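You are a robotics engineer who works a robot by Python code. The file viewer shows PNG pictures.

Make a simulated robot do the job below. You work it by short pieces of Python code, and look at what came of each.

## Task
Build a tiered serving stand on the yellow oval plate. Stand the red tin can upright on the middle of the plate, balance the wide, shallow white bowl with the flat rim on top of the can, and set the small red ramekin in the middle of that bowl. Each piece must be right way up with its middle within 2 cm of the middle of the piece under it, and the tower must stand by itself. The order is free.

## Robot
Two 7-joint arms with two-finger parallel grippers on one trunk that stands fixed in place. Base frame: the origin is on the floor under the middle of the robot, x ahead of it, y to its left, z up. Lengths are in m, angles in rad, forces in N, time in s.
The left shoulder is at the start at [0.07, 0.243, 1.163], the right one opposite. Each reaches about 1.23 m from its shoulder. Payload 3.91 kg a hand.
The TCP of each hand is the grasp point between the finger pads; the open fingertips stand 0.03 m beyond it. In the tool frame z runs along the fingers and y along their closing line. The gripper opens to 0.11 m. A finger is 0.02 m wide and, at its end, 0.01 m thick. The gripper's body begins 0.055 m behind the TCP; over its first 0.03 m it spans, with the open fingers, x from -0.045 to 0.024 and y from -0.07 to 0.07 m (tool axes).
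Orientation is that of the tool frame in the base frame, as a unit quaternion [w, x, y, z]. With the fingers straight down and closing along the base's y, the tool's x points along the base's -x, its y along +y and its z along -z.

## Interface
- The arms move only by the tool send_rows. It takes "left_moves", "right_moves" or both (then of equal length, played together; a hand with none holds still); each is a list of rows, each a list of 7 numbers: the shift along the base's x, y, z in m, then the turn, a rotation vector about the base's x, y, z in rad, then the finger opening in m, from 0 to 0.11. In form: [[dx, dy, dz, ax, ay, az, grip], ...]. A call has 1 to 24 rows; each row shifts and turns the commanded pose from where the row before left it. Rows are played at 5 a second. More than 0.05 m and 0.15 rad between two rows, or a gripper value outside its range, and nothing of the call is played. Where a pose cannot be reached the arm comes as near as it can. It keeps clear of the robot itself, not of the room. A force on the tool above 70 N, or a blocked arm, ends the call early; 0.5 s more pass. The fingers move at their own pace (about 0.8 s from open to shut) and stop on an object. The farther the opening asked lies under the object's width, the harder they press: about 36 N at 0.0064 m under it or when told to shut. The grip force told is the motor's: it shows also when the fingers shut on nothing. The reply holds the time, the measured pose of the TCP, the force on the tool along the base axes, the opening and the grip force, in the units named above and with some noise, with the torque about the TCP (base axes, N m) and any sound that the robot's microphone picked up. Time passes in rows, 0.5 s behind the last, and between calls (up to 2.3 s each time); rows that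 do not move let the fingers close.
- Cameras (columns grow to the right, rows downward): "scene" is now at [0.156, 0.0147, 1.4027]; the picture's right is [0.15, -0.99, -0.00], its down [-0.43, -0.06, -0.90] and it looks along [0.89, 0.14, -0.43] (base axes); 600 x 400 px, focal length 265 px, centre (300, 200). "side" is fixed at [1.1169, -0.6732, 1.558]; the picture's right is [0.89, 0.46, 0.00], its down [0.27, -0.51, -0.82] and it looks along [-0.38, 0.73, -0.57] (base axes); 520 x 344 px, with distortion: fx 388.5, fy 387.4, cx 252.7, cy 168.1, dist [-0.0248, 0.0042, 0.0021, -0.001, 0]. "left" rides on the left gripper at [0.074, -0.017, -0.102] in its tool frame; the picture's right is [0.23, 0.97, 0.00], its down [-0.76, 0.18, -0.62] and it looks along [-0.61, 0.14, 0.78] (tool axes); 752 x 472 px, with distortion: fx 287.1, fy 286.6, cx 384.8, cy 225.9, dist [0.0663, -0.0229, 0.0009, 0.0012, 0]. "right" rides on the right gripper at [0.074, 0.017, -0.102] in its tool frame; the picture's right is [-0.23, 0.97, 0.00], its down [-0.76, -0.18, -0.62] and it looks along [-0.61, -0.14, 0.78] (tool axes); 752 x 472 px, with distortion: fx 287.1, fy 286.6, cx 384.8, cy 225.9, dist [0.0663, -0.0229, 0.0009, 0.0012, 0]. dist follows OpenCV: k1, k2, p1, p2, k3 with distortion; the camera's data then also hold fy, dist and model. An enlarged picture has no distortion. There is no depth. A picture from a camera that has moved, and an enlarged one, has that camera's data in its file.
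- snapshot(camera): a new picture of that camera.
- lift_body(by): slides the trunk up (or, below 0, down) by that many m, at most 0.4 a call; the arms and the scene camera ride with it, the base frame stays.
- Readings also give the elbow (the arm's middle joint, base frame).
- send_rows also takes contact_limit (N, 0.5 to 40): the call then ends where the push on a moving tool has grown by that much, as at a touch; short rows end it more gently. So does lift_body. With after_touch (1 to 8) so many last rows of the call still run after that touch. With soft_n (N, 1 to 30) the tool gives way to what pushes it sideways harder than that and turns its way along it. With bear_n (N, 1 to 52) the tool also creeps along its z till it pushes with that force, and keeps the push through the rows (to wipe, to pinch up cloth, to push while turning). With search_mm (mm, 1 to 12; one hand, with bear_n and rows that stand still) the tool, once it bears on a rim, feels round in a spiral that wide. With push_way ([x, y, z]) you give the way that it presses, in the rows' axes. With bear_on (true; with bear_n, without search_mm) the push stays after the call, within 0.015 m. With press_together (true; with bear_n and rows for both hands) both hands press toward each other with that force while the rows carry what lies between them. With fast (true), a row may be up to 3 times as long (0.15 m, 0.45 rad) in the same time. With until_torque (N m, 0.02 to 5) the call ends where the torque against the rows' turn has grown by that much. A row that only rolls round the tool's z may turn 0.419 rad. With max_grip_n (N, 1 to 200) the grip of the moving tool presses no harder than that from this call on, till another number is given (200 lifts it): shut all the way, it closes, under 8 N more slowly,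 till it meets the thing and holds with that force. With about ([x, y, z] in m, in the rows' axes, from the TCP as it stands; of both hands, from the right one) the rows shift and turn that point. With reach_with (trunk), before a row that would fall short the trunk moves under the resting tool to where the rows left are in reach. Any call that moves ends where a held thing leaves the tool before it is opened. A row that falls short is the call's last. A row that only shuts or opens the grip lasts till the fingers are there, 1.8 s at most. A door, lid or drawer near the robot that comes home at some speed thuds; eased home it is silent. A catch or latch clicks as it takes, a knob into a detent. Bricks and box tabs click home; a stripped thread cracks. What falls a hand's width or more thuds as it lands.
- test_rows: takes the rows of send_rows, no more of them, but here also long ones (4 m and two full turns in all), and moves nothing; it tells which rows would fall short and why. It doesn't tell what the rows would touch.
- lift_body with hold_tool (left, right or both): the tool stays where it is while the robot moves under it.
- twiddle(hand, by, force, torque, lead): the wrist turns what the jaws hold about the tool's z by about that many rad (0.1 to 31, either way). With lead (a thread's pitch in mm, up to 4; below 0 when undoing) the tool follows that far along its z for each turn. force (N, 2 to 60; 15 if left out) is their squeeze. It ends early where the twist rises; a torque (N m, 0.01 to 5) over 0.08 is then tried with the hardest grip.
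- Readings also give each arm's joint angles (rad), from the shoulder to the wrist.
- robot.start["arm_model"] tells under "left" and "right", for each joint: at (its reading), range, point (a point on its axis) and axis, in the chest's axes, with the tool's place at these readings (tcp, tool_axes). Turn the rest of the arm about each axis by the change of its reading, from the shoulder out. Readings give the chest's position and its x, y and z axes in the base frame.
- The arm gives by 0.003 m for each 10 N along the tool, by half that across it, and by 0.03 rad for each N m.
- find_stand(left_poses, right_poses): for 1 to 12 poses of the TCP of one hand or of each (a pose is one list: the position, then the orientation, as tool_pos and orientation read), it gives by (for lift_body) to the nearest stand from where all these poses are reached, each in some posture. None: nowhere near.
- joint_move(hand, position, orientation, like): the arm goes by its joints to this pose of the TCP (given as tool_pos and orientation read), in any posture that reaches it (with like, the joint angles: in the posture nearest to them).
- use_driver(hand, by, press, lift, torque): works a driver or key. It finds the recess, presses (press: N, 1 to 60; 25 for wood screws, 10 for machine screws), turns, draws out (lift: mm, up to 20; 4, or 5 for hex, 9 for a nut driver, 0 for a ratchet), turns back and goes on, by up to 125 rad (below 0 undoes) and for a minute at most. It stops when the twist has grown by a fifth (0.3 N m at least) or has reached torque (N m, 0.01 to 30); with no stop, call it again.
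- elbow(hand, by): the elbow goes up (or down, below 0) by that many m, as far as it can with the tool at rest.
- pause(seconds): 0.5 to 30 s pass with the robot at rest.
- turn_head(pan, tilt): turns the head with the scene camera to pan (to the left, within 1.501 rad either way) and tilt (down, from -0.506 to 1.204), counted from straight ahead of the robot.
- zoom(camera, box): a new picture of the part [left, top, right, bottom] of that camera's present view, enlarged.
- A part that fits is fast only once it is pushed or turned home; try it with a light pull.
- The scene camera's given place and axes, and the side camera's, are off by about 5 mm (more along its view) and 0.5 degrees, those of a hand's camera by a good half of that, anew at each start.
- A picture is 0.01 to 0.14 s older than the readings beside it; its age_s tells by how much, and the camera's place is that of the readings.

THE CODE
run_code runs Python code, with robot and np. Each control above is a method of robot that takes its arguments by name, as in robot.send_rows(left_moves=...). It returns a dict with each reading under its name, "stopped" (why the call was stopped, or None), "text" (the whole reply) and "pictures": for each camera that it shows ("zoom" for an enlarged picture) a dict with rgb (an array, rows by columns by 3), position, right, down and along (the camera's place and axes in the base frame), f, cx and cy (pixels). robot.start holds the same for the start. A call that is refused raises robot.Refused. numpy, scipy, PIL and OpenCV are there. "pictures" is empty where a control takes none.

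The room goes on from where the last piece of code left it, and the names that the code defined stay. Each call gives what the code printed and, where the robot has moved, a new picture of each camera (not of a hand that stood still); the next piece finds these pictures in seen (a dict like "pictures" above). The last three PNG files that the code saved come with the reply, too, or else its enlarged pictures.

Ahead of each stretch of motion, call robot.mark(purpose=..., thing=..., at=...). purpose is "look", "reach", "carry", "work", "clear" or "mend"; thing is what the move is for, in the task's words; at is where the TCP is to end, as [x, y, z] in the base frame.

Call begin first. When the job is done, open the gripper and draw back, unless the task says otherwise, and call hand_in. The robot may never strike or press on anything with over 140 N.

Request:
begin()

```text
The code runs in /workdir/runs/start0.
time: 0.0
left_tool_pos: [0.6431, 0.3007, 1.2114]
left_orientation: [-0.001, 0.0, 1.0, 0.0]
left_contact_force: [-0.9, 0.4, -0.3]
left_ft_torque: [-0.06, 0.01, -0.02]
left_opening: 0.1099
left_gripper_force: 0.0
left_joint angles: [1.583, 0.993, -1.08, 2.023, 1.806, -2.011, 1.084]
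left_elbow: [0.3913, 0.6763, 1.1848]
right_tool_pos: [0.5902, -0.2515, 1.2637]
right_orientation: [0.0, 0.0, 1.0, 0.0]
right_contact_force: [-0.5, -0.3, -0.5]
right_ft_torque: [0.01, 0.03, -0.02]
right_opening: 0.11
right_gripper_force: 0.0
right_joint angles: [1.878, 0.984, -1.307, 2.089, 1.991, -1.92, 1.204]
right_elbow: [0.3818, -0.6763, 1.272]
trunk travel left (down, up): [-0.608, 0.332]
chest position: [0.01, 0.0008, 1.1622]
chest axes: [[1.0, -0.0002, -0.0084], [0.0002, 1.0, -0.0002], [0.0084, 0.0002, 1.0]]
head pan, tilt: [0.152, 0.438]
at 0 s; pictures: scene, right, left, side
```

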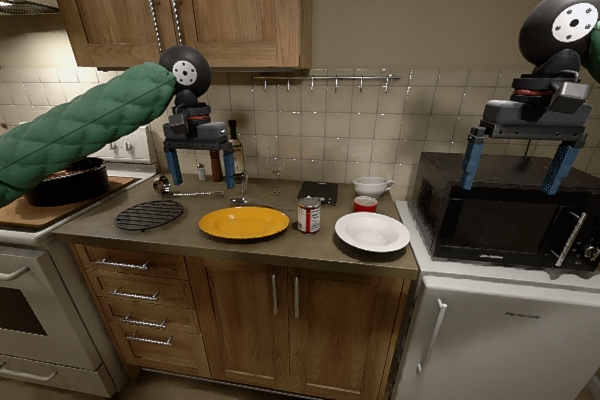

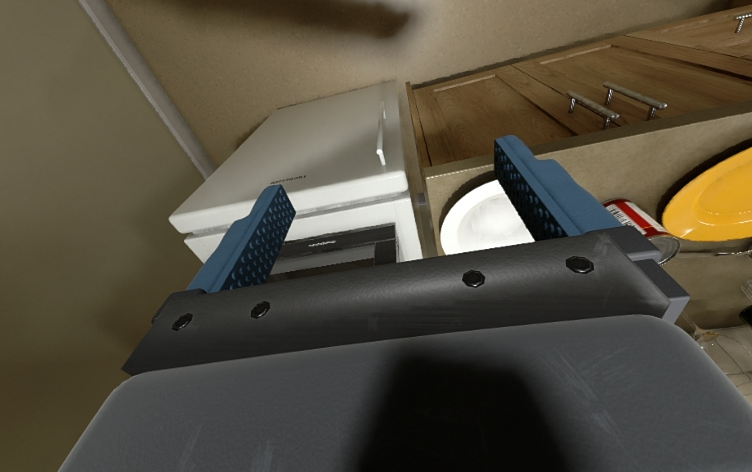

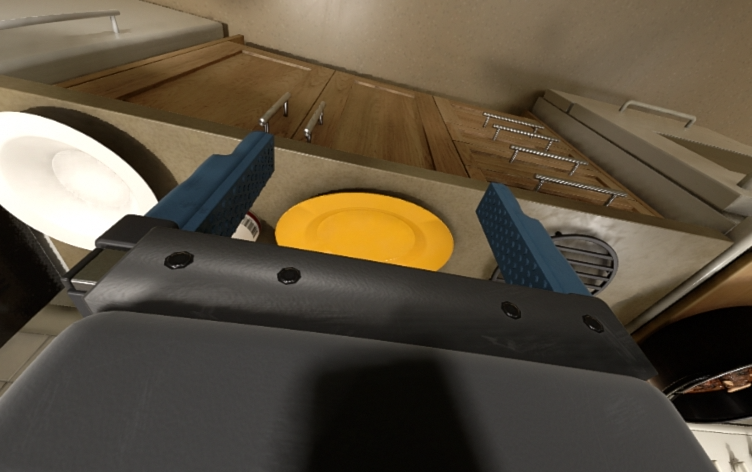

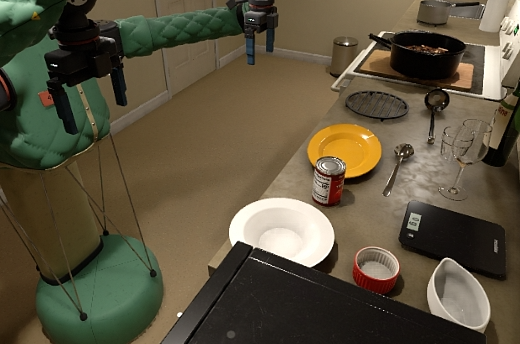

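```python
import pickle
print(robot.start.keys())
for k,v in robot.start['pictures'].items():
    print(k,{a:(b if a!='rgb' else b.shape) for a,b in v.items()})
print(robot.start['arm_model'])
Z={}
Z['s1']=robot.zoom(camera='scene',box=[185,165,425,275])['pictures']['zoom']
Z['d1']=robot.zoom(camera='side',box=[215,110,435,310])['pictures']['zoom']
for k,v in Z.items():
    print(k,{a:(b if a!='rgb' else b.shape) for a,b in v.items()})
```

```text
dict_keys(['stopped', 'text', 'time', 'left_tool_pos', 'left_orientation', 'left_contact_force', 'left_ft_torque', 'left_opening', 'left_gripper_force', 'left_joint angles', 'left_elbow', 'right_tool_pos', 'right_orientation', 'right_contact_force', 'right_ft_torque', 'right_opening', 'right_gripper_force', 'right_joint angles', 'right_elbow', 'trunk travel left (down, up)', 'chest position', 'chest axes', 'head pan, tilt', 'pictures', 'arm_model'])
scene {'position': array([0.156 , 0.0147, 1.4027]), 'right': array([ 0.1511, -0.9885, -0.0011]), 'down': array([-0.4273, -0.0643, -0.9018]), 'along': array([ 0.8914,  0.1367, -0.4321]), 'f': 264.6, 'cx': 300.0, 'cy': 200.0, 'age_s': 0.083, 'rgb': (400, 600, 3)}
right {'position': array([ 0.5155, -0.2345,  1.3663]), 'right': array([ 2.264e-01,  9.740e-01, -9.000e-04]), 'down': array([ 0.7623, -0.1766,  0.6228]), 'along': array([ 0.6064, -0.1417, -0.7824]), 'f': 287.1, 'cx': 384.8, 'cy': 225.9, 'fy': 286.6, 'dist': array([ 0.0663, -0.0229,  0.0009,  0.0012,  0.    ]), 'model': 'radial', 'age_s': 0.1, 'rgb': (472, 752, 3)}
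left {'position': array([0.5711, 0.2815, 1.3145]), 'right': array([-2.251e-01,  9.743e-01,  5.000e-04]), 'down': array([0.7634, 0.1761, 0.6215]), 'along': array([ 0.6055,  0.1403, -0.7834]), 'f': 287.1, 'cx': 384.8, 'cy': 225.9, 'fy': 286.6, 'dist': array([ 0.0663, -0.0229,  0.0009,  0.0012,  0.    ]), 'model': 'radial', 'age_s': 0.1, 'rgb': (472, 752, 3)}
side {'position': array([ 1.1169, -0.6732,  1.558 ]), 'right': array([0.886 , 0.4637, 0.    ]), 'down': array([ 0.2663, -0.5089, -0.8186]), 'along': array([-0.3796,  0.7253, -0.5744]), 'f': 388.5, 'cx': 252.7, 'cy': 168.1, 'fy': 387.4, 'dist': array([-0.0248,  0.0042,  0.0021, -0.001 ,  0.    ]), 'model': 'radial', 'age_s': 0.096, 'rgb': (344, 520, 3)}
{'left': {'at': [1.58336, 0.99362, -1.07984, 2.02371, 1.80572, -2.01132, 1.08298], 'range': [[-1.15192, 2.96706], [-0.40143, 2.56563], [-2.56563, 2.56563], [0.03491, 2.51327], [-2.86234, 2.86234], [-2.00713, 2.00713], [-3.00197, 3.00197]], 'point': [[0.0602, 0.1557, 0.0013], [0.0602, 0.2423, 0.0013], [0.1487, 0.3782, 0.0032], [0.3823, 0.6776, 0.0256], [0.4789, 0.5701, 0.103], [0.6204, 0.2987, 0.2499], [0.6212, 0.2987, 0.1949]], 'axis': [[0.0, -1.0, -0.0002], [-0.0209, -0.0002, 0.9998], [-0.5455, -0.838, -0.0116], [0.4135, -0.2571, -0.8734], [-0.4168, 0.7994, -0.4327], [-0.8835, -0.4682, -0.014], [-0.0157, -0.0003, 0.9999]], 'slides': [False, False, False, False, False, False, False], 'tcp': [0.6234, 0.2987, 0.0599], 'tool_axes': [[-0.9999, 0.0005, -0.0157], [0.0005, 1.0, 0.0003], [0.0157, 0.0003, -0.9999]]}, 'right': {'at': [1.8785, 0.98402, -1.30638, 2.08951, 1.9916, -1.92039, 1.20375], 'range': [[-1.15192, 2.96706], [-0.40143, 2.56563], [-2.56563, 2.56563], [0.03491, 2.51327], [-2.86234, 2.86234], [-2.00713, 2.00713], [-3.00197, 3.00197]], 'point': [[0.0602, -0.1561, 0.0012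], [0.0602, -0.2427, 0.0012], [0.1456, -0.3778, 0.0291], [0.3701, -0.6732, 0.1127], [0.4527, -0.5502, 0.183], [0.5654, -0.2525, 0.301], [0.5662, -0.2525, 0.246]], 'axis': [[0.0, -1.0, -0.0002], [0.311, 0.0002, -0.9504], [0.5262, -0.8328, 0.172], [-0.507, -0.1448, 0.8497], [0.332, 0.8769, 0.3476], [0.9332, -0.3591, 0.0148], [0.0158, -0.0002, -0.9999]], 'slides': [False, False, False, False, False, False, False], 'tcp': [0.5684, -0.2525, 0.111], 'tool_axes': [[-0.9999, 0.0003, -0.0158], [0.0003, 1.0, -0.0002], [0.0158, -0.0002, -0.9999]]}}
s1 {'position': array([0.156 , 0.0147, 1.4027]), 'right': array([ 0.1511, -0.9885, -0.0011]), 'down': array([-0.4273, -0.0643, -0.9018]), 'along': array([ 0.8914,  0.1367, -0.4321]), 'f': 661.4, 'cx': 287.5, 'cy': 150.0, 'age_s': 0.083, 'rgb': (400, 600, 3)}
d1 {'position': array([ 1.1169, -0.6732,  1.558 ]), 'right': array([0.886 , 0.4637, 0.    ]), 'down': array([ 0.2663, -0.5089, -0.8186]), 'along': array([-0.3796,  0.7253, -0.5744]), 'f': 666.9, 'cx': 134.5, 'cy': 100.9, 'age_s': 0.096, 'rgb': (347, 520, 3)}
at 0 s; pictures: 002_zoom.png, 003_zoom.png
```

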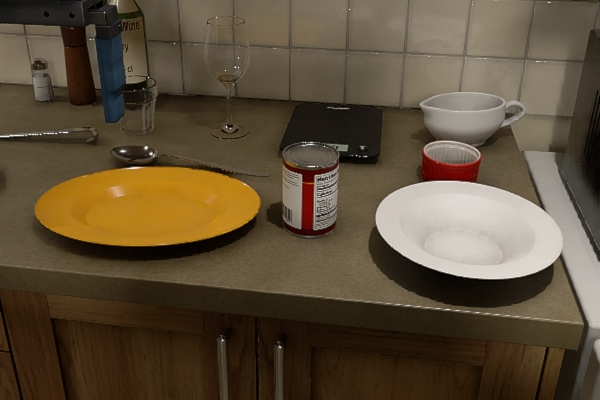

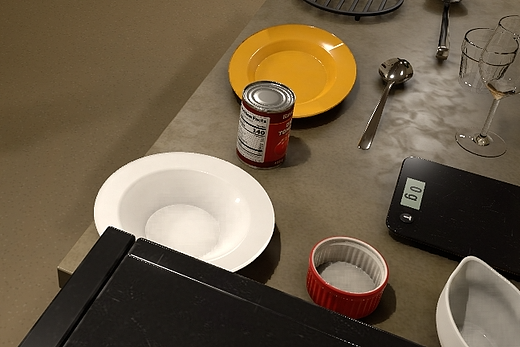

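```python
from PIL import Image
Z['s_can']=robot.zoom(camera='scene',box=[270,185,360,245])['pictures']['zoom']
Z['s_bowl']=robot.zoom(camera='scene',box=[318,187,423,257])['pictures']['zoom']
Z['s_plate']=robot.zoom(camera='scene',box=[190,186,298,258])['pictures']['zoom']
for k in ['s_can','s_bowl','s_plate']:
    v=Z[k]; print(k,{a:(b if a!='rgb' else b.shape) for a,b in v.items() if a in('f','cx','cy','rgb')})
    Image.fromarray(v['rgb']).resize((1200,800),Image.LANCZOS).save(k+'.png')
```

```text
s_can {'f': 1763.7, 'cx': 200.0, 'cy': 100.0, 'rgb': (400, 600, 3)}
s_bowl {'f': 1511.8, 'cx': -102.9, 'cy': 74.3, 'rgb': (400, 600, 3)}
s_plate {'f': 1469.8, 'cx': 611.1, 'cy': 77.8, 'rgb': (400, 600, 3)}
at 0 s; pictures: s_can.png, s_bowl.png, s_plate.png
```

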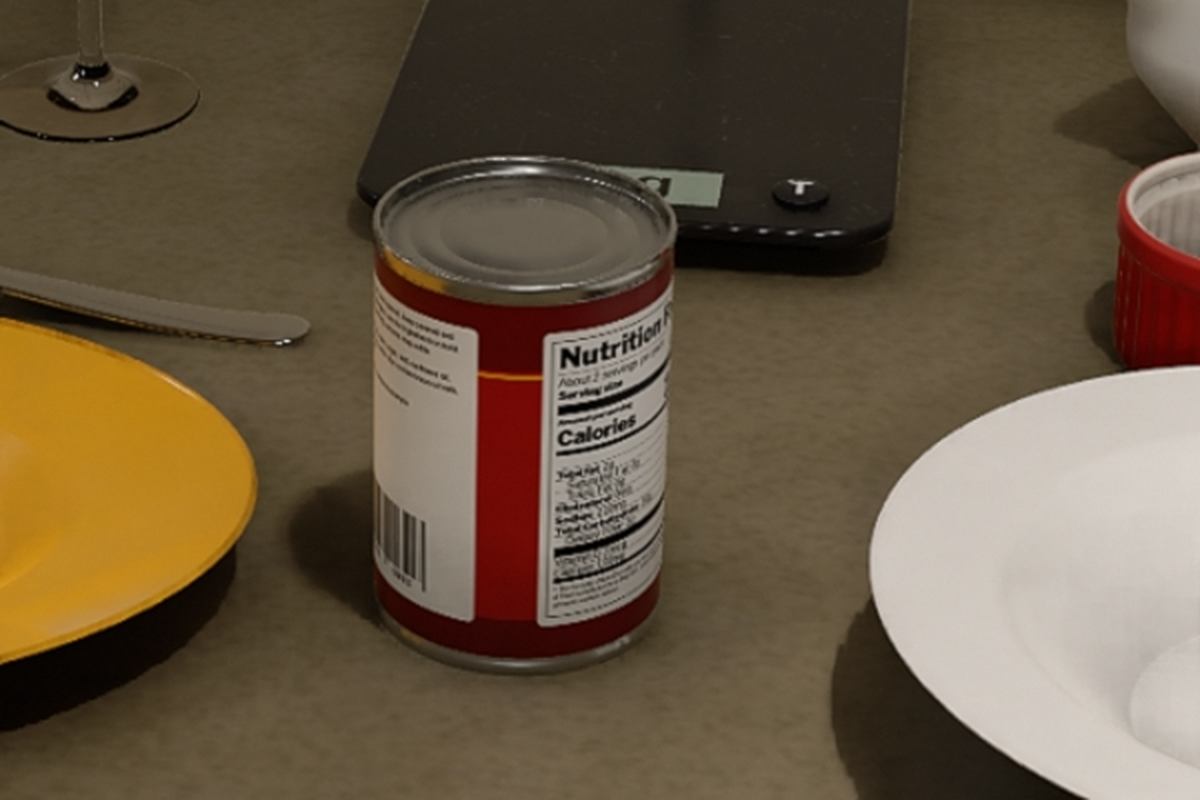

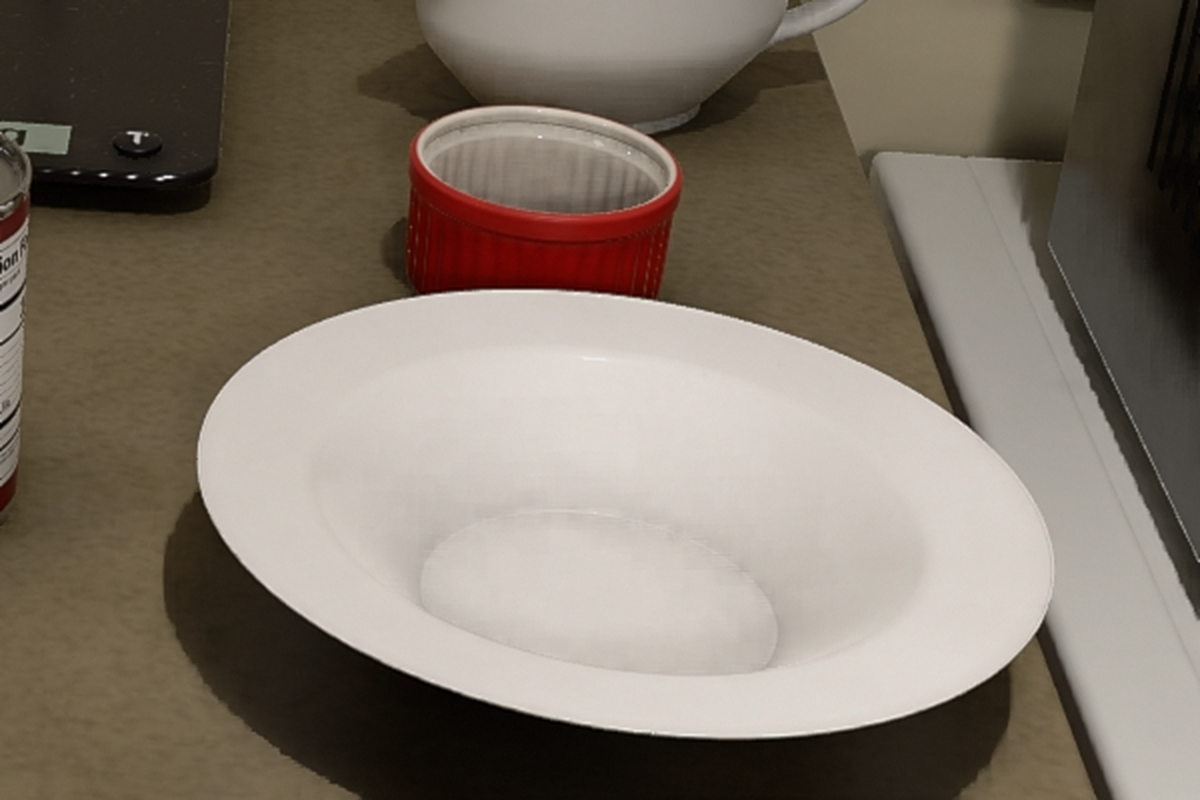

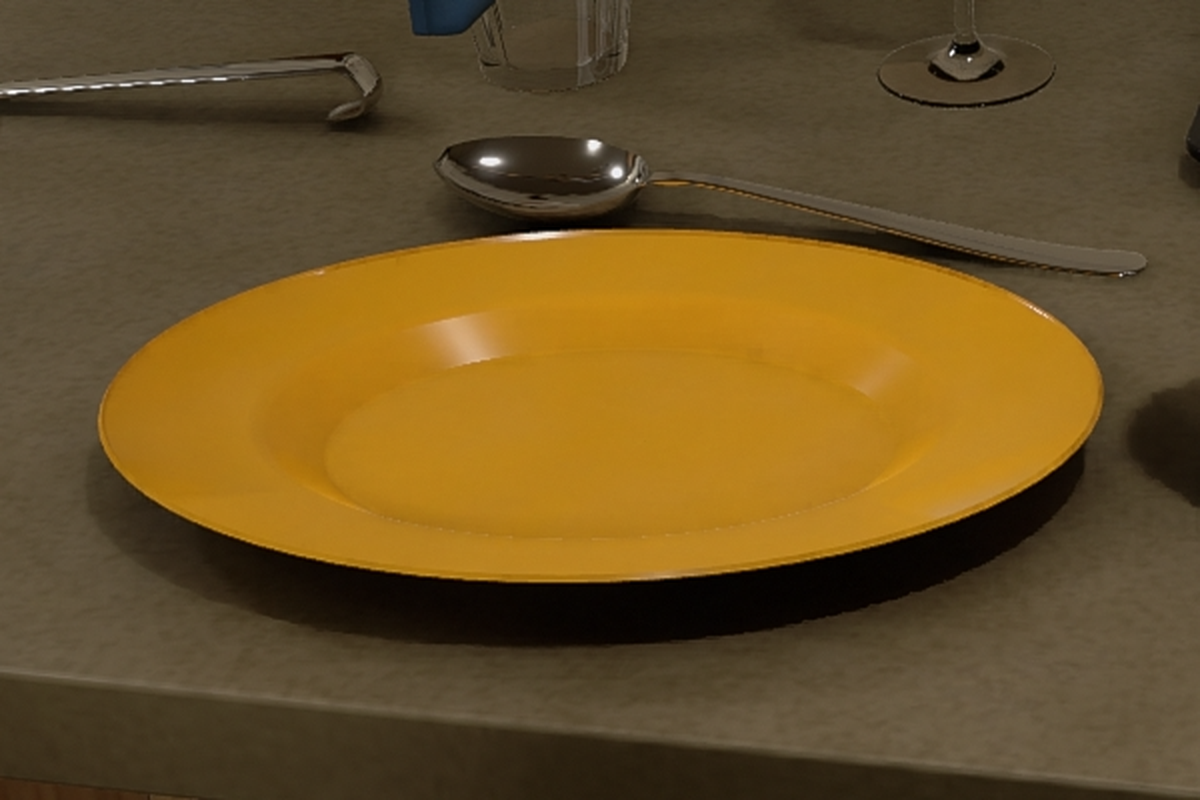

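```python
Z['d_can']=robot.zoom(camera='side',box=[285,151,375,211])['pictures']['zoom']
Z['d_bowl']=robot.zoom(camera='side',box=[220,190,346,274])['pictures']['zoom']
Z['d_plate']=robot.zoom(camera='side',box=[294,116,396,184])['pictures']['zoom']
Z['d_ram']=robot.zoom(camera='side',box=[331,240,421,300])['pictures']['zoom']
for k in ['d_ram','d_can','d_bowl','d_plate']:
    v=Z[k]; print(k,{a:(b if a!='rgb' else b.shape) for a,b in v.items() if a in('f','cx','cy','rgb')})
    im=Image.fromarray(v['rgb']); im.resize((im.width*2,im.height*2),Image.LANCZOS).save(k+'.png')
```

```text
d_ram {'f': 2217.5, 'cx': -447.9, 'cy': -411.8, 'rgb': (347, 520, 3)}
d_can {'f': 2230.0, 'cx': -184.9, 'cy': 99.3, 'rgb': (347, 520, 3)}
d_bowl {'f': 1596.0, 'cx': 134.8, 'cy': -90.3, 'rgb': (347, 520, 3)}
d_plate {'f': 1963.6, 'cx': -208.7, 'cy': 265.8, 'rgb': (347, 520, 3)}
at 0 s; pictures: d_can.png, d_bowl.png, d_plate.png
```

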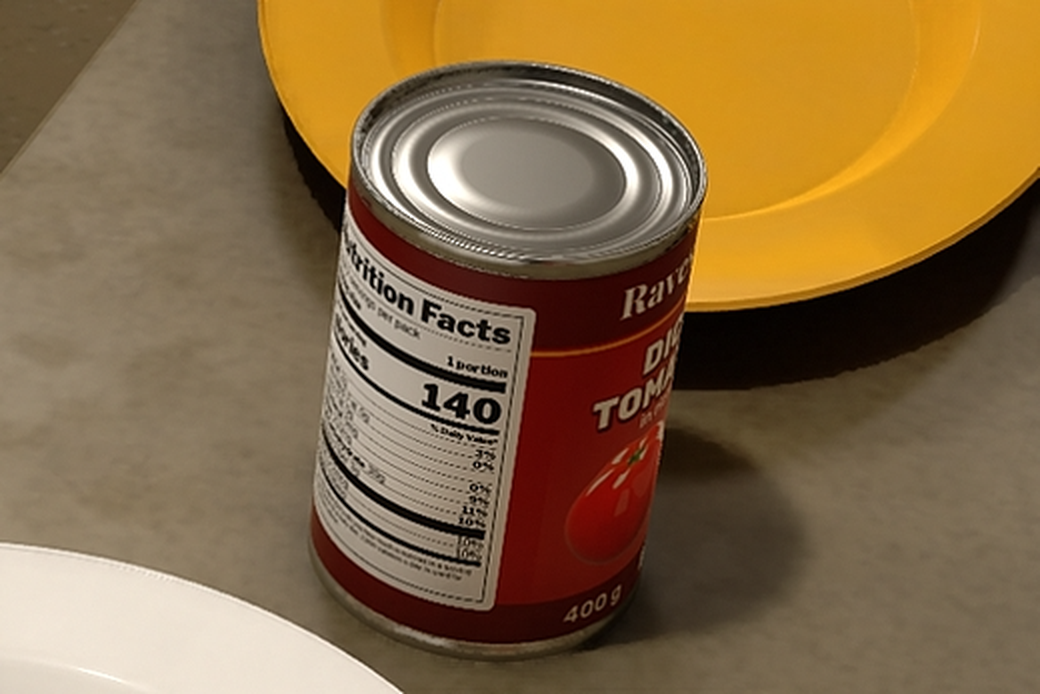

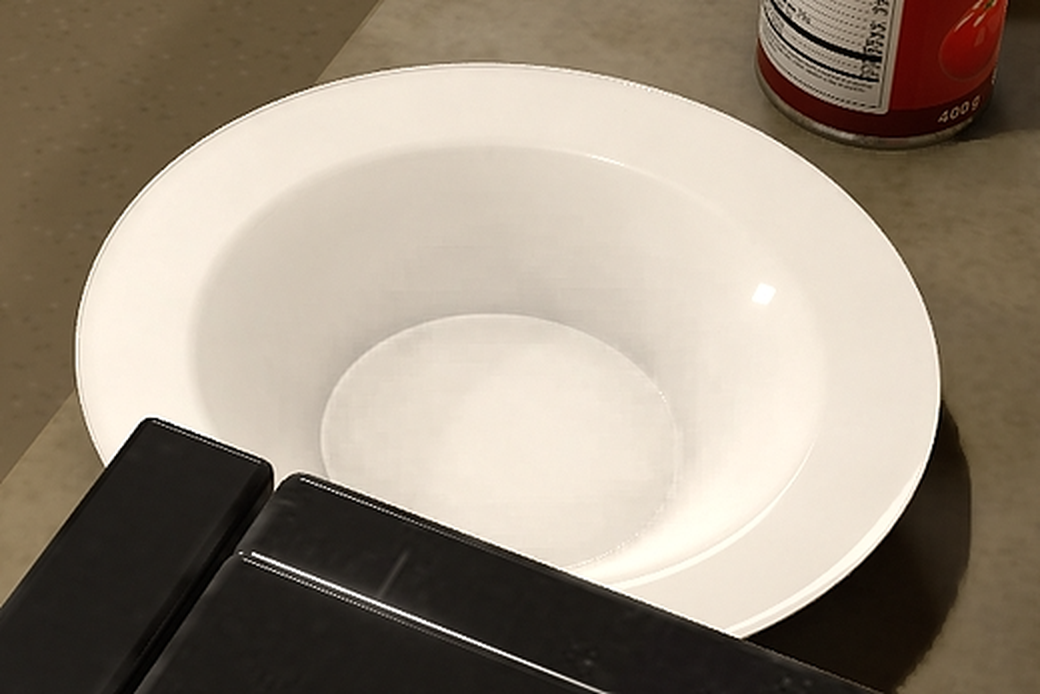

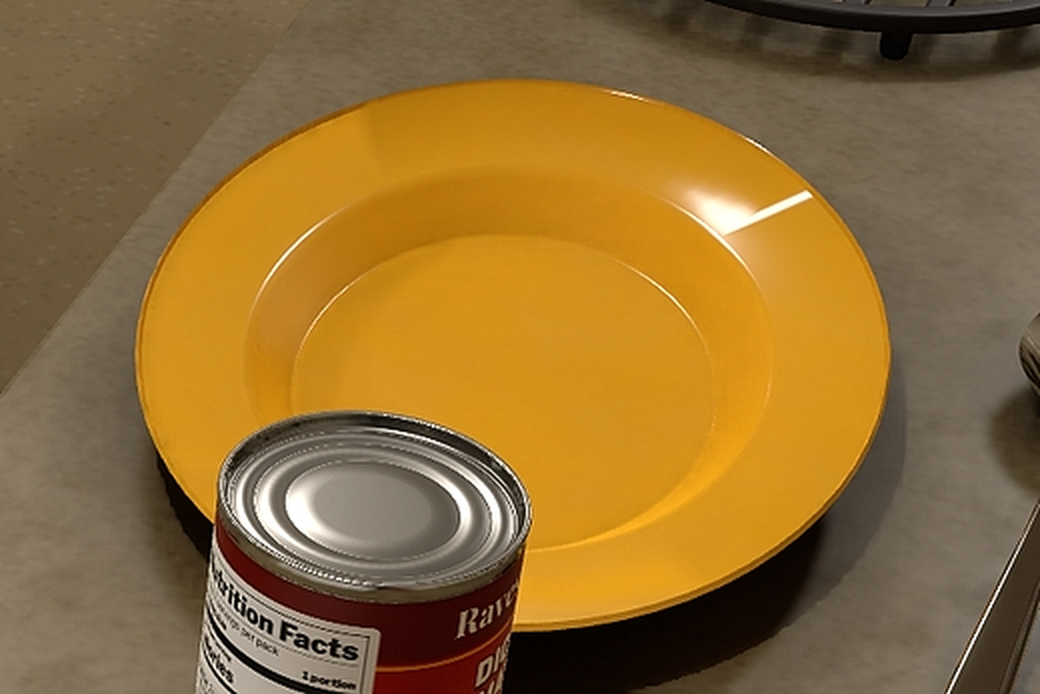

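View /workdir/runs/start0/d_ram.png

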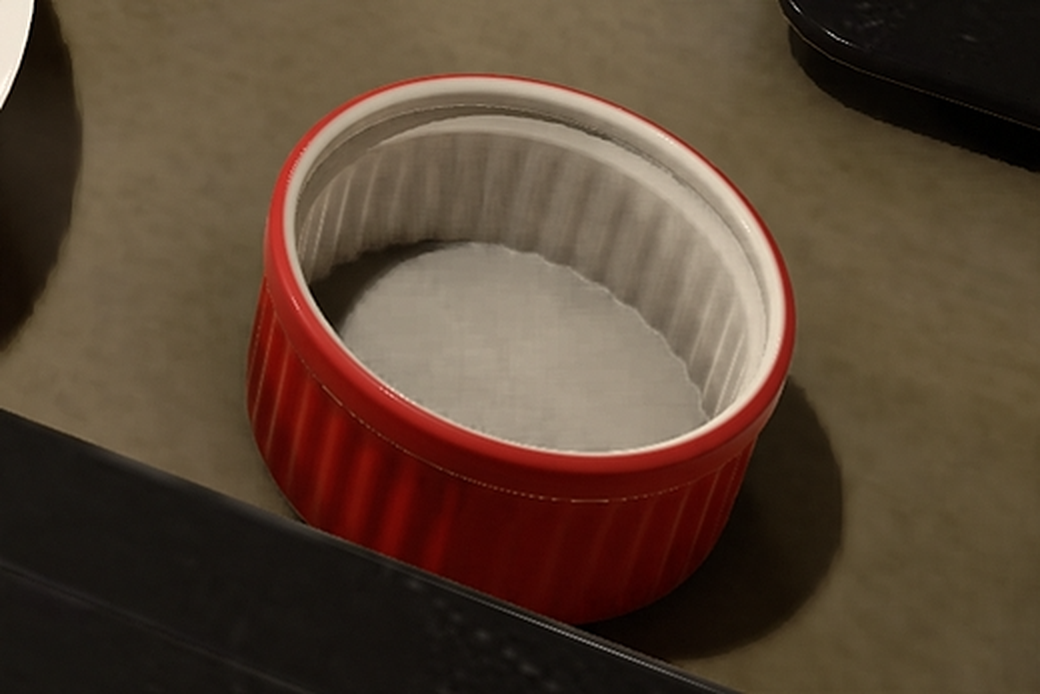

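```python
import cv2
from scipy.optimize import least_squares
from scipy.spatial.transform import Rotation as Rot
def ray(c,uv):
    uv=np.atleast_2d(np.array(uv,float))
    if 'dist' in c and c.get('dist') is not None:
        K=np.array([[c['f'],0,c['cx']],[0,c.get('fy',c['f']),c['cy']],[0,0,1]])
        n=cv2.undistortPoints(uv.reshape(-1,1,2),K,np.array(c['dist'])).reshape(-1,2)
    else:
        n=(uv-[c['cx'],c['cy']])/c['f']
    d=n[:,:1]*c['right']+n[:,1:]*c['down']+c['along']
    return d/np.linalg.norm(d,axis=1,keepdims=True)
def proj(c,P):
    P=np.atleast_2d(P)-c['position']
    x=P@c['right'];y=P@c['down'];z=P@c['along']
    x=x/z;y=y/z
    if 'dist' in c and c.get('dist') is not None:
        k1,k2,p1,p2,k3=c['dist'];r2=x*x+y*y;g=1+k1*r2+k2*r2*r2
        x,y=x*g+2*p1*x*y+p2*(r2+2*x*x),y*g+p1*(r2+2*y*y)+2*p2*x*y
    return np.c_[c['cx']+c['f']*x,c['cy']+c.get('fy',c['f'])*y]
def onz(c,uv,z):
    d=ray(c,uv);t=(z-c['position'][2])/d[:,2]
    return c['position']+d*t[:,None]
def tri(obs):
    A=np.zeros((3,3));b=np.zeros(3)
    for c,uv in obs:
        d=ray(c,uv)[0];M=np.eye(3)-np.outer(d,d);A+=M;b+=M@c['position']
    p=np.linalg.solve(A,b)
    return p,[np.linalg.norm(np.cross(p-c['position'],ray(c,uv)[0])) for c,uv in obs]
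def fitc(obs,x0,z=None,r=None):
    def res(p):
        zz=p[2] if z is None else z; rr=p[3] if r is None else r
        return np.concatenate([np.linalg.norm(onz(c,uv,zz)[:,:2]-p[:2],axis=1)-rr for c,uv in obs])
    s=least_squares(res,x0);p=s.x.copy()
    if z is not None:p[2]=z
    if r is not None:p[3]=r
    return np.round(p,4),round(float(np.sqrt(np.mean(s.fun**2))),5)
h=lambda L:np.array(L,float)/2
E={}
E['cantop']=[(Z['s_can'],h([(374,222),(400,184),(450,163),(520,155),(590,163),(650,188),(677,228),(650,267),(590,287),(525,292),(450,281),(400,258)])),
 (Z['d_can'],h([(352,145),(380,98),(440,68),(510,61),(590,75),(660,110),(707,182),(680,232),(620,258),(560,263),(480,251),(400,213),(365,180)]))]
E['canbot']=[(Z['s_can'],h([(378,608),(400,640),(450,665),(520,675),(590,665),(635,643),(657,612)])),
 (Z['d_can'],h([(310,555),(335,600),(400,642),(490,661),(560,652),(610,627)]))]
E['bowlrim']=[(Z['s_bowl'],h([(197,460),(230,380),(320,321),(420,295),(520,289),(660,300),(800,337),(950,414),(1030,495),(1054,570),(1020,655),(900,718),(750,739),(600,728),(450,691),(300,614),(220,524)])),
 (Z['d_bowl'],h([(75,360),(100,268),(200,141),(320,83),(480,62),(650,87),(800,158),(900,260),(941,385),(910,500),(830,588),(750,635),(100,458)]))]
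E['bowlin']=[(Z['s_bowl'],h([(310,475),(350,395),(450,352),(590,352),(750,390),(880,470),(925,550),(890,625),(780,667),(680,675),(550,660),(430,615),(340,545)])),
 (Z['d_bowl'],h([(190,345),(230,230),(340,166),(480,145),(610,160),(740,225),(825,360),(800,470),(720,545),(620,584),(205,430)]))]
E['bowlfloor']=[(Z['s_bowl'],h([(421,580),(450,535),(510,513),(570,510),(660,526),(740,570),(778,630),(768,665),(430,610)])),
 (Z['d_bowl'],h([(321,435),(345,372),(410,328),(490,314),(580,332),(650,380),(681,450),(660,515),(600,558)]))]
E['ramtop']=[(Z['s_bowl'],h([(411,155),(440,120),(520,105),(600,118),(660,145),(682,182),(650,214),(580,221),(500,211),(440,186)])),
 (Z['d_ram'],h([(272,210),(300,140),(370,90),(470,73),(580,92),(690,150),(765,228),(795,315),(775,395),(700,452),(600,470),(480,452),(370,400),(300,315)]))]
E['platerim']=[(Z['s_plate'],h([(98,420),(140,348),(250,290),(400,250),(600,229),(800,238),(950,270),(1060,325),(1104,395),(1060,465),(950,523),(800,562),(550,583),(350,567),(200,525),(120,471)])),
 (Z['d_plate'],h([(135,350),(160,260),(250,158),(370,99),(520,79),(650,99),(770,153),(860,250),(891,355),(860,480),(780,560),(680,608),(550,631),(160,455),(200,510)]))]
E['platefloor']=[(Z['s_plate'],h([(326,460),(360,408),(470,364),(620,349),(760,362),(860,395),(897,440),(860,490),(750,523),(600,539),(450,532),(360,505)])),
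 (Z['d_plate'],h([(291,385),(320,310),(400,255),(500,234),(600,252),(680,305),(717,395),(690,475),(620,530),(540,550)]))]
for k,o in E.items():
    print(k,fitc(o,[0.85,0,0.95,0.05]))
```

```text
cantop (array([ 0.1533, -1.0638,  1.4567,  1.0714]), 0.00424)
canbot (array([-451.7172, -818.9157,    1.4338,  935.299 ]), 0.00236)
bowlrim (array([ 0.8884, -0.1004,  0.9612,  0.1134]), 0.00099)
bowlin (array([ 0.8889, -0.1002,  0.9569,  0.0831]), 0.00192)
bowlfloor (array([ 0.8887, -0.1004,  0.9226,  0.0484]), 0.00075)
ramtop (array([ 1.0941, -0.0962,  0.9613,  0.0442]), 0.00068)
platerim (array([0.9059, 0.3221, 0.9467, 0.1315]), 0.01618)
platefloor (array([ 0.2661, -0.9128,  1.4296,  0.9228]), 0.00632)
at 0 s; pictures: none, as the robot has not moved
```

```python
print(tri([(Z['s_can'],h((525,224))),(Z['d_can'],h((529,163)))]))
print(fitc(E['cantop'],[0.92,0.1,1.02,0.037]))
print(fitc(E['canbot'],[0.92,0.1,0.92,0.037]))
def fite(obs,x0,z=None):
    def res(p):
        out=[]
        for c,uv in obs:
            q=onz(c,uv,p[2] if z is None else z)[:,:2]-p[:2]
            cs,sn=np.cos(p[5]),np.sin(p[5])
            u=q[:,0]*cs+q[:,1]*sn;v=-q[:,0]*sn+q[:,1]*cs
            out.append((np.hypot(u/p[3],v/p[4])-1)*np.sqrt(p[3]*p[4]))
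        return np.concatenate(out)
    s=least_squares(res,x0,x_scale=0.01)
    return np.round(s.x,4),np.sqrt(np.mean(s.fun**2))
print(fite(E['platerim'],[0.9,0.32,0.94,0.1,0.15,0]))
print(fite(E['platefloor'],[0.9,0.32,0.92,0.06,0.09,0]))
S=robot.start['pictures']
Z['l1']=robot.zoom(camera='left',box=[225,160,465,300])['pictures']['zoom']
Z['l2']=robot.zoom(camera='left',box=[0,100,240,260])['pictures']['zoom']
Z['r1']=robot.zoom(camera='right',box=[420,120,752,300])['pictures']['zoom']
for k in ['l1','l2','r1']:
    v=Z[k]; print(k,{a:(b if a!='rgb' else b.shape) for a,b in v.items()})
```

```text
(array([0.92600523, 0.10142923, 1.0243787 ]), [np.float64(0.0008585678285434813), np.float64(0.0008585678285433629)])
(array([0.9267, 0.1008, 1.0255, 0.0373]), 0.00095)
(array([0.9265, 0.1014, 0.9182, 0.037 ]), 0.00109)
(array([0.9063, 0.3213, 0.9456, 0.1072, 0.1551, 0.1043]), np.float64(0.001658830768572517))
(array([0.9066, 0.3214, 0.9264, 0.0593, 0.0883, 0.137 ]), np.float64(0.002267002193641434))
l1 {'position': array([0.5711, 0.2815, 1.3145]), 'right': array([-2.251e-01,  9.743e-01,  5.000e-04]), 'down': array([0.7634, 0.1761, 0.6215]), 'along': array([ 0.6055,  0.1403, -0.7834]), 'f': 911.2, 'cx': 499.0, 'cy': 222.9, 'age_s': 0.1, 'rgb': (472, 752, 3)}
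l2 {'position': array([0.5711, 0.2815, 1.3145]), 'right': array([-2.251e-01,  9.743e-01,  5.000e-04]), 'down': array([0.7634, 0.1761, 0.6215]), 'along': array([ 0.6055,  0.1403, -0.7834]), 'f': 861.9, 'cx': 1144.7, 'cy': 370.6, 'age_s': 0.1, 'rgb': (472, 752, 3)}
r1 {'position': array([ 0.5155, -0.2345,  1.3663]), 'right': array([ 2.264e-01,  9.740e-01, -9.000e-04]), 'down': array([ 0.7623, -0.1766,  0.6228]), 'along': array([ 0.6064, -0.1417, -0.7824]), 'f': 686.7, 'cx': -83.4, 'cy': 273.3, 'age_s': 0.1, 'rgb': (472, 752, 3)}
at 0 s; pictures: 011_zoom.png, 012_zoom.png, 013_zoom.png
```

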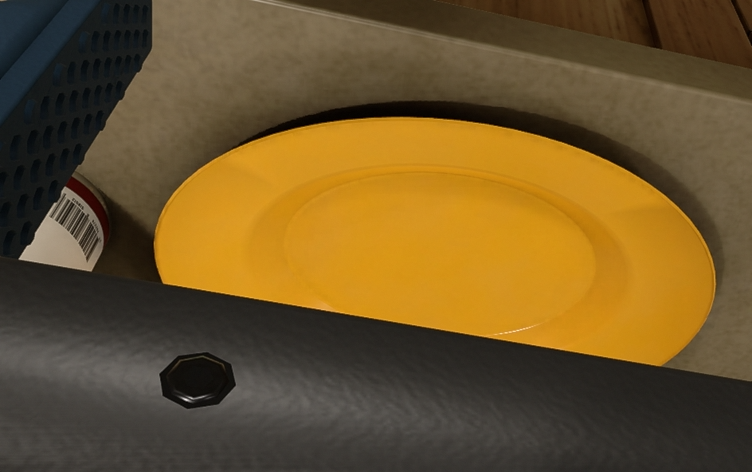

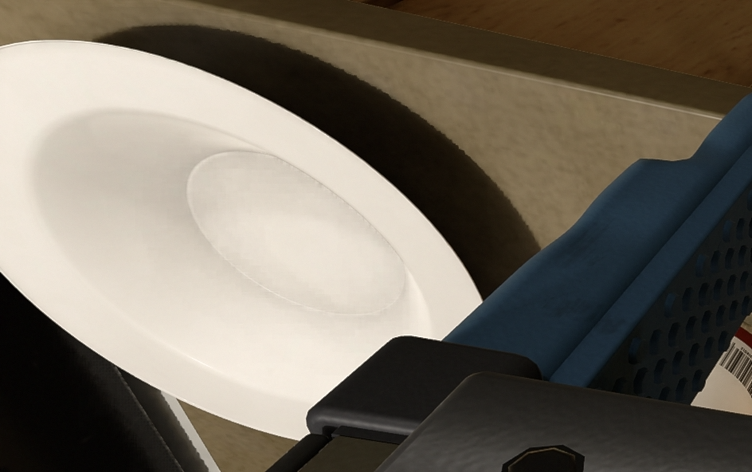

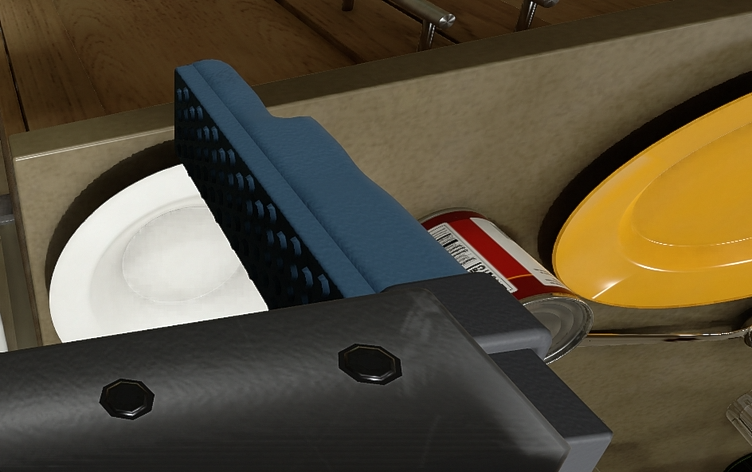

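```python
Lpl=(Z['l1'],[(154,243),(175,192),(240,146),(320,124),(400,117),(500,127),(600,158),(680,208),(716,280),(700,332),(665,365),(162,282)])
Rpl=(Z['r1'],[(552,258),(570,215),(620,168),(690,122),(750,94),(570,290),(620,306),(680,308),(750,301)])
Lb=(Z['l2'],[(0,47),(60,40),(150,53),(250,93),(350,154),(430,226),(481,296),(0,271),(80,339),(180,400),(295,439)])
Rb=(Z['r1'],[(49,298),(62,255),(100,208),(150,176),(184,164),(62,341)])
Lbf=(Z['l2'],[(187,190),(200,162),(240,151),(300,171),(360,213),(405,270),(395,303),(350,315),(290,301),(230,265),(198,225)])
print('plate L',fite([Lpl],[0.9,0.32,0.9456,0.1,0.15,0],z=0.9456))
print('plate LR',fite([Lpl,Rpl],[0.9,0.32,0.9456,0.1,0.15,0]))
print('plate all',fite(E['platerim']+[Lpl,Rpl],[0.9,0.32,0.9456,0.1,0.15,0]))
for i in range(2): print('plate',i,fite([E['platerim'][i]],[0.9,0.32,0.9456,0.1,0.15,0],z=0.9456))
x0=[0.888,-0.1,0.961,0.113]
for o in E['bowlrim']+[Lb,Rb]: print('bowl',fitc([o],x0,z=0.961))
print('bowl LR',fitc([Lb,Rb],x0))
print('bowl all',fitc(E['bowlrim']+[Lb,Rb],x0))
print('floor',fitc(E['bowlfloor']+[Lbf],x0))
sc,sd=S['scene'],S['side']
print('counter front edge',onz(sc,[(52,233),(240,252),(418,270)],0.918))
print('counter right',onz(Z['s_bowl'],h([(1090,790),(815,40)]),0.918))
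print('micro top front-left',tri([(sc,(455,186)),(sd,(239,241))]))
print('gravy',tri([(Z['s1'],(420,104)),(Z['d1'],(470,257))]))
print('wine glass base',tri([(Z['s1'],(230,130)),(Z['d1'],(481,143))]))
Z['s2']=robot.zoom(camera='scene',box=[380,130,600,290])['pictures']['zoom']
Z['s3']=robot.zoom(camera='scene',box=[50,0,350,200])['pictures']['zoom']
Z['d2']=robot.zoom(camera='side',box=[0,0,300,200])['pictures']['zoom']
```

```text
plate L (array([  0.9054,   0.3259, -16.6862,   0.1058,   0.1525,   0.0916]), np.float64(0.00021762874696136487))
plate LR (array([0.9129, 0.3259, 0.9419, 0.1108, 0.1545, 0.1003]), np.float64(0.0016455860424894593))
plate all (array([0.9075, 0.3226, 0.9453, 0.108 , 0.1544, 0.1122]), np.float64(0.002392133955983298))
plate 0 (array([  0.9067,   0.3233, -16.6856,   0.1074,   0.1543,   0.0768]), np.float64(0.0003445358320709826))
plate 1 (array([ 0.9059,  0.3191, 10.4332,  0.1067,  0.1565,  0.1271]), np.float64(0.000608039866662039))
bowl (array([ 0.8891, -0.0998,  0.961 ,  0.1135]), 0.00081)
bowl (array([ 0.8879, -0.1013,  0.961 ,  0.1135]), 0.00071)
bowl (array([ 0.887 , -0.094 ,  0.961 ,  0.1116]), 0.00081)
bowl (array([ 0.891 , -0.1009,  0.961 ,  0.1127]), 0.00033)
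bowl LR (array([ 0.8927, -0.0992,  0.9558,  0.1132]), 0.00134)
bowl all (array([ 0.8889, -0.0988,  0.96  ,  0.1131]), 0.00218)
floor (array([ 0.8895, -0.0985,  0.9214,  0.0481]), 0.00197)
counter front edge [[ 0.77709276  0.95564356  0.918     ]
 [ 0.7712804   0.29180698  0.918     ]
 [ 0.76677801 -0.21721973  0.918     ]]
counter right [[ 0.82843619 -0.2188225   0.918     ]
 [ 1.31633129 -0.2212027   0.918     ]]
micro top front-left (array([ 0.89872947, -0.30738496,  1.11932308]), [np.float64(0.003160886180898158), np.float64(0.003160886180898253)])
gravy (array([ 1.21270214, -0.04944688,  0.99084841]), [np.float64(0.0015788360591663263), np.float64(0.0015788360591662005)])
wine glass base (array([1.21683511, 0.28142571, 0.91970019]), [np.float64(0.0013139478818104912), np.float64(0.0013139478818103723)])
at 0 s; pictures: 014_zoom.png, 015_zoom.png, 016_zoom.png
```

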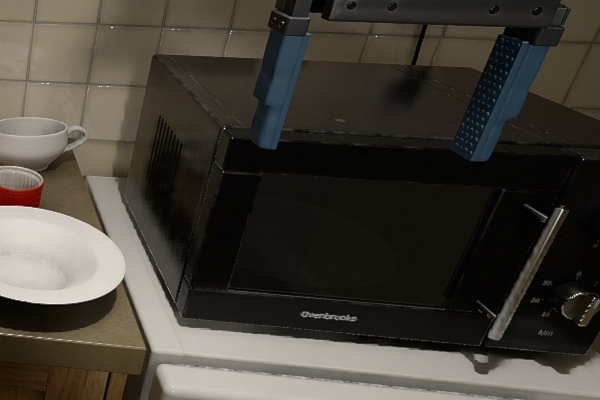

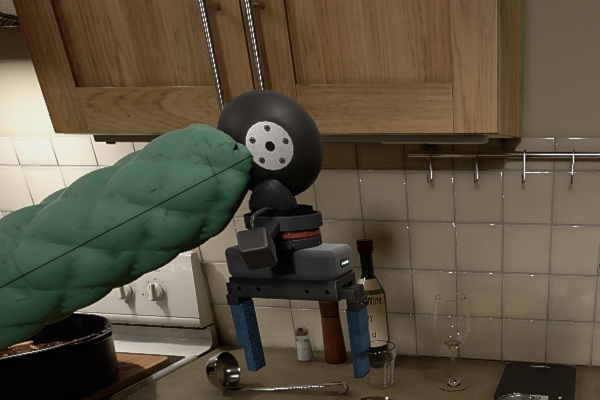

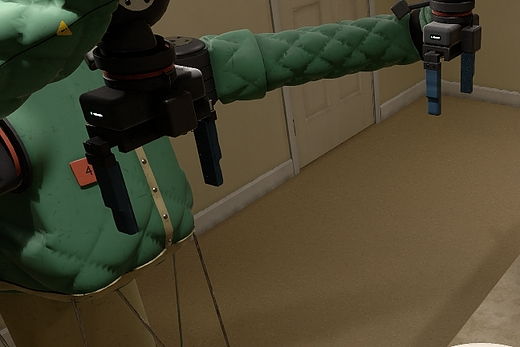

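```python
from scipy.spatial.transform import Slerp
from scipy.interpolate import BSpline
last=robot.start
def Q(q): return Rot.from_quat([q[1],q[2],q[3],q[0]])
def toq(R): q=R.as_quat(); return [float(q[3]),float(q[0]),float(q[1]),float(q[2])]
def pose(hd,r=None):
    r=r or last
    return np.array(r[hd+'_tool_pos'],float),Q(r[hd+'_orientation'])
DOWN=Q([0,0,1,0])
def Rz(d): return Rot.from_euler('z',d,degrees=True)
def Ry(d): return Rot.from_euler('y',d,degrees=True)
def Rx(d): return Rot.from_euler('x',d,degrees=True)
def mkrows(pts,R0,R1,g0,g1,n=None,vmax=0.04,wmax=0.13,rspan=(0,1)):
    pts=np.array(pts,float);k=min(2,len(pts)-1)
    kn=np.r_[[0]*k,np.linspace(0,1,len(pts)-k+1),[1]*k]
    C=BSpline(kn,pts,k)(np.linspace(0,1,400))
    L=np.r_[0,np.cumsum(np.linalg.norm(np.diff(C,axis=0),axis=1))]
    rv=(R1*R0.inv()).as_rotvec()
    def build(n):
        t=(np.arange(n)+.5)/n; v=np.minimum(1,np.minimum(t,1-t)/0.2+0.1); s=np.r_[0,np.cumsum(v)]/v.sum()
        P=np.c_[[np.interp(s*L[-1],L,C[:,i]) for i in range(3)]].T
        a=np.clip((s-rspan[0])/(rspan[1]-rspan[0]),0,1)
        return [[*map(float,P[i+1]-P[i]),*map(float,rv*(a[i+1]-a[i])),float(g0+(g1-g0)*min(1,s[i+1]*1.5))] for i in range(n)]
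    if n: return build(n)
    for n in range(2,80):
        r=np.array(build(n))
        if np.linalg.norm(r[:,:3],axis=1).max()<=vmax and np.linalg.norm(r[:,3:6],axis=1).max()<=wmax: return r.tolist()
def show(r,hd):
    print('stopped',r['stopped'],'t',r['time'])
    for k in ['tool_pos','orientation','contact_force','ft_torque','opening','gripper_force','joint angles','elbow']: print(' ',k,r[hd+'_'+k])
    for l in r['text'].splitlines():
        if 'sound' in l.lower() or 'heard' in l.lower(): print(l)
def go(hd,rows,**kw):
    global last
    last=robot.send_rows(**{hd+'_moves':rows},**kw); show(last,hd); return last
def longrows(p,R,seq):
    out=[]
    for p1,R1,g in seq:
        out.append([*map(float,np.array(p1)-p),*map(float,(R1*R.inv()).as_rotvec()),g]);p=np.array(p1,float);R=R1
    return out
p,R=pose('left')
print(robot.test_rows(left_moves=longrows(p,R,[((0.927,0.101,1.08),DOWN,.11),((0.927,0.101,0.995),DOWN,.11),((0.927,0.101,1.06),DOWN,.11),((0.907,0.323,1.06),DOWN,.11),((0.907,0.323,1.0),DOWN,.11),((0.907,0.323,1.12),DOWN,.11),((0.68,0.55,1.2),DOWN,.11)]))['text'])
p,R=pose('right')
for sg in (1,-1):
    RB=Ry(-78)*Rz(90*sg)*DOWN
    print(sg,np.round(RB.as_matrix().T,2))
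    RR=Ry(-25)*DOWN
    print(robot.test_rows(right_moves=longrows(p,R,[((0.71,-0.10,0.975),RB,.04),((0.776,-0.10,0.96),RB,.04),((0.776,-0.10,1.11),RB,.04),((0.805,0.275,1.11),Rz(25)*RB,.04),((0.805,0.275,1.075),Rz(25)*RB,.04),((0.74,0.245,1.09),Rz(25)*RB,.04),((0.85,-0.05,1.12),RR,.11),((1.06,-0.096,1.04),RR,.11),((1.09,-0.096,0.965),RR,.11),((1.06,-0.096,1.15),RR,.11),((0.907,0.323,1.15),Rz(25)*RR,.11),((0.907,0.323,1.085),Rz(25)*RR,.11)]))['text'])
```

```text
every row is in reach
1 [[ 0.   -1.   -0.  ]
 [-0.21  0.   -0.98]
 [ 0.98  0.   -0.21]]
every row is in reach
-1 [[ 0.    1.   -0.  ]
 [ 0.21  0.    0.98]
 [ 0.98 -0.   -0.21]]
every row is in reach
at 0 s; pictures: scene, side
```

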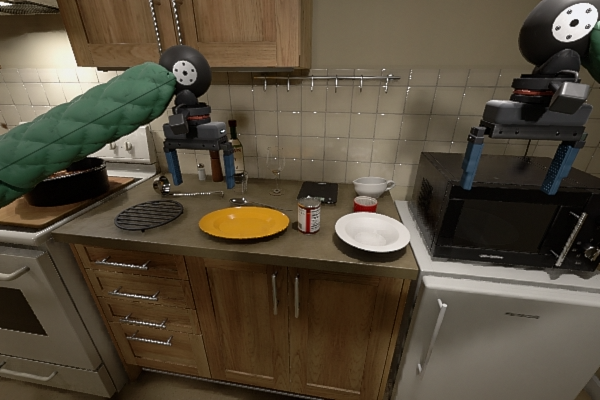

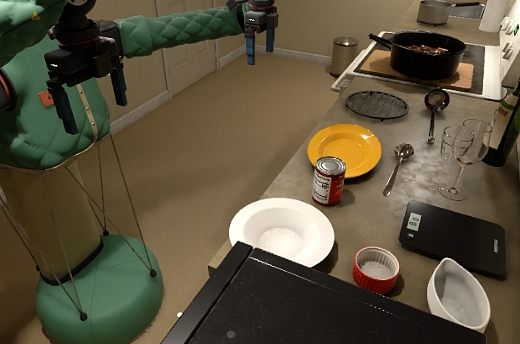

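```python
p,R=pose('left')
robot.mark(purpose='reach',thing='red tin can',at=[0.927,0.102,0.995])
rows=mkrows([p,(0.92,0.107,1.16),(0.927,0.102,1.075)],R,DOWN,.11,.11);print(len(rows))
r=go('left',rows)
Z['l3']=robot.zoom(camera='left',box=[230,90,530,280])['pictures']['zoom']
Z['s4']=robot.zoom(camera='scene',box=[250,160,370,240])['pictures']['zoom']
Z['d4']=robot.zoom(camera='side',box=[260,110,410,210])['pictures']['zoom']
```

```text
12
stopped None t 3.7
  tool_pos [0.9259, 0.1032, 1.0753]
  orientation [-0.001, 0.001, 1.0, 0.001]
  contact_force [-0.5, 0.5, 0.5]
  ft_torque [0.01, 0.01, -0.02]
  opening 0.1099
  gripper_force 0.1
  joint angles [1.662, 0.476, -1.504, 1.337, 1.62, -1.688, 0.866]
  elbow [0.5658, 0.4552, 1.2109]
at 4 s; pictures: scene, left, side, 022_zoom.png, 023_zoom.png, 024_zoom.png
```

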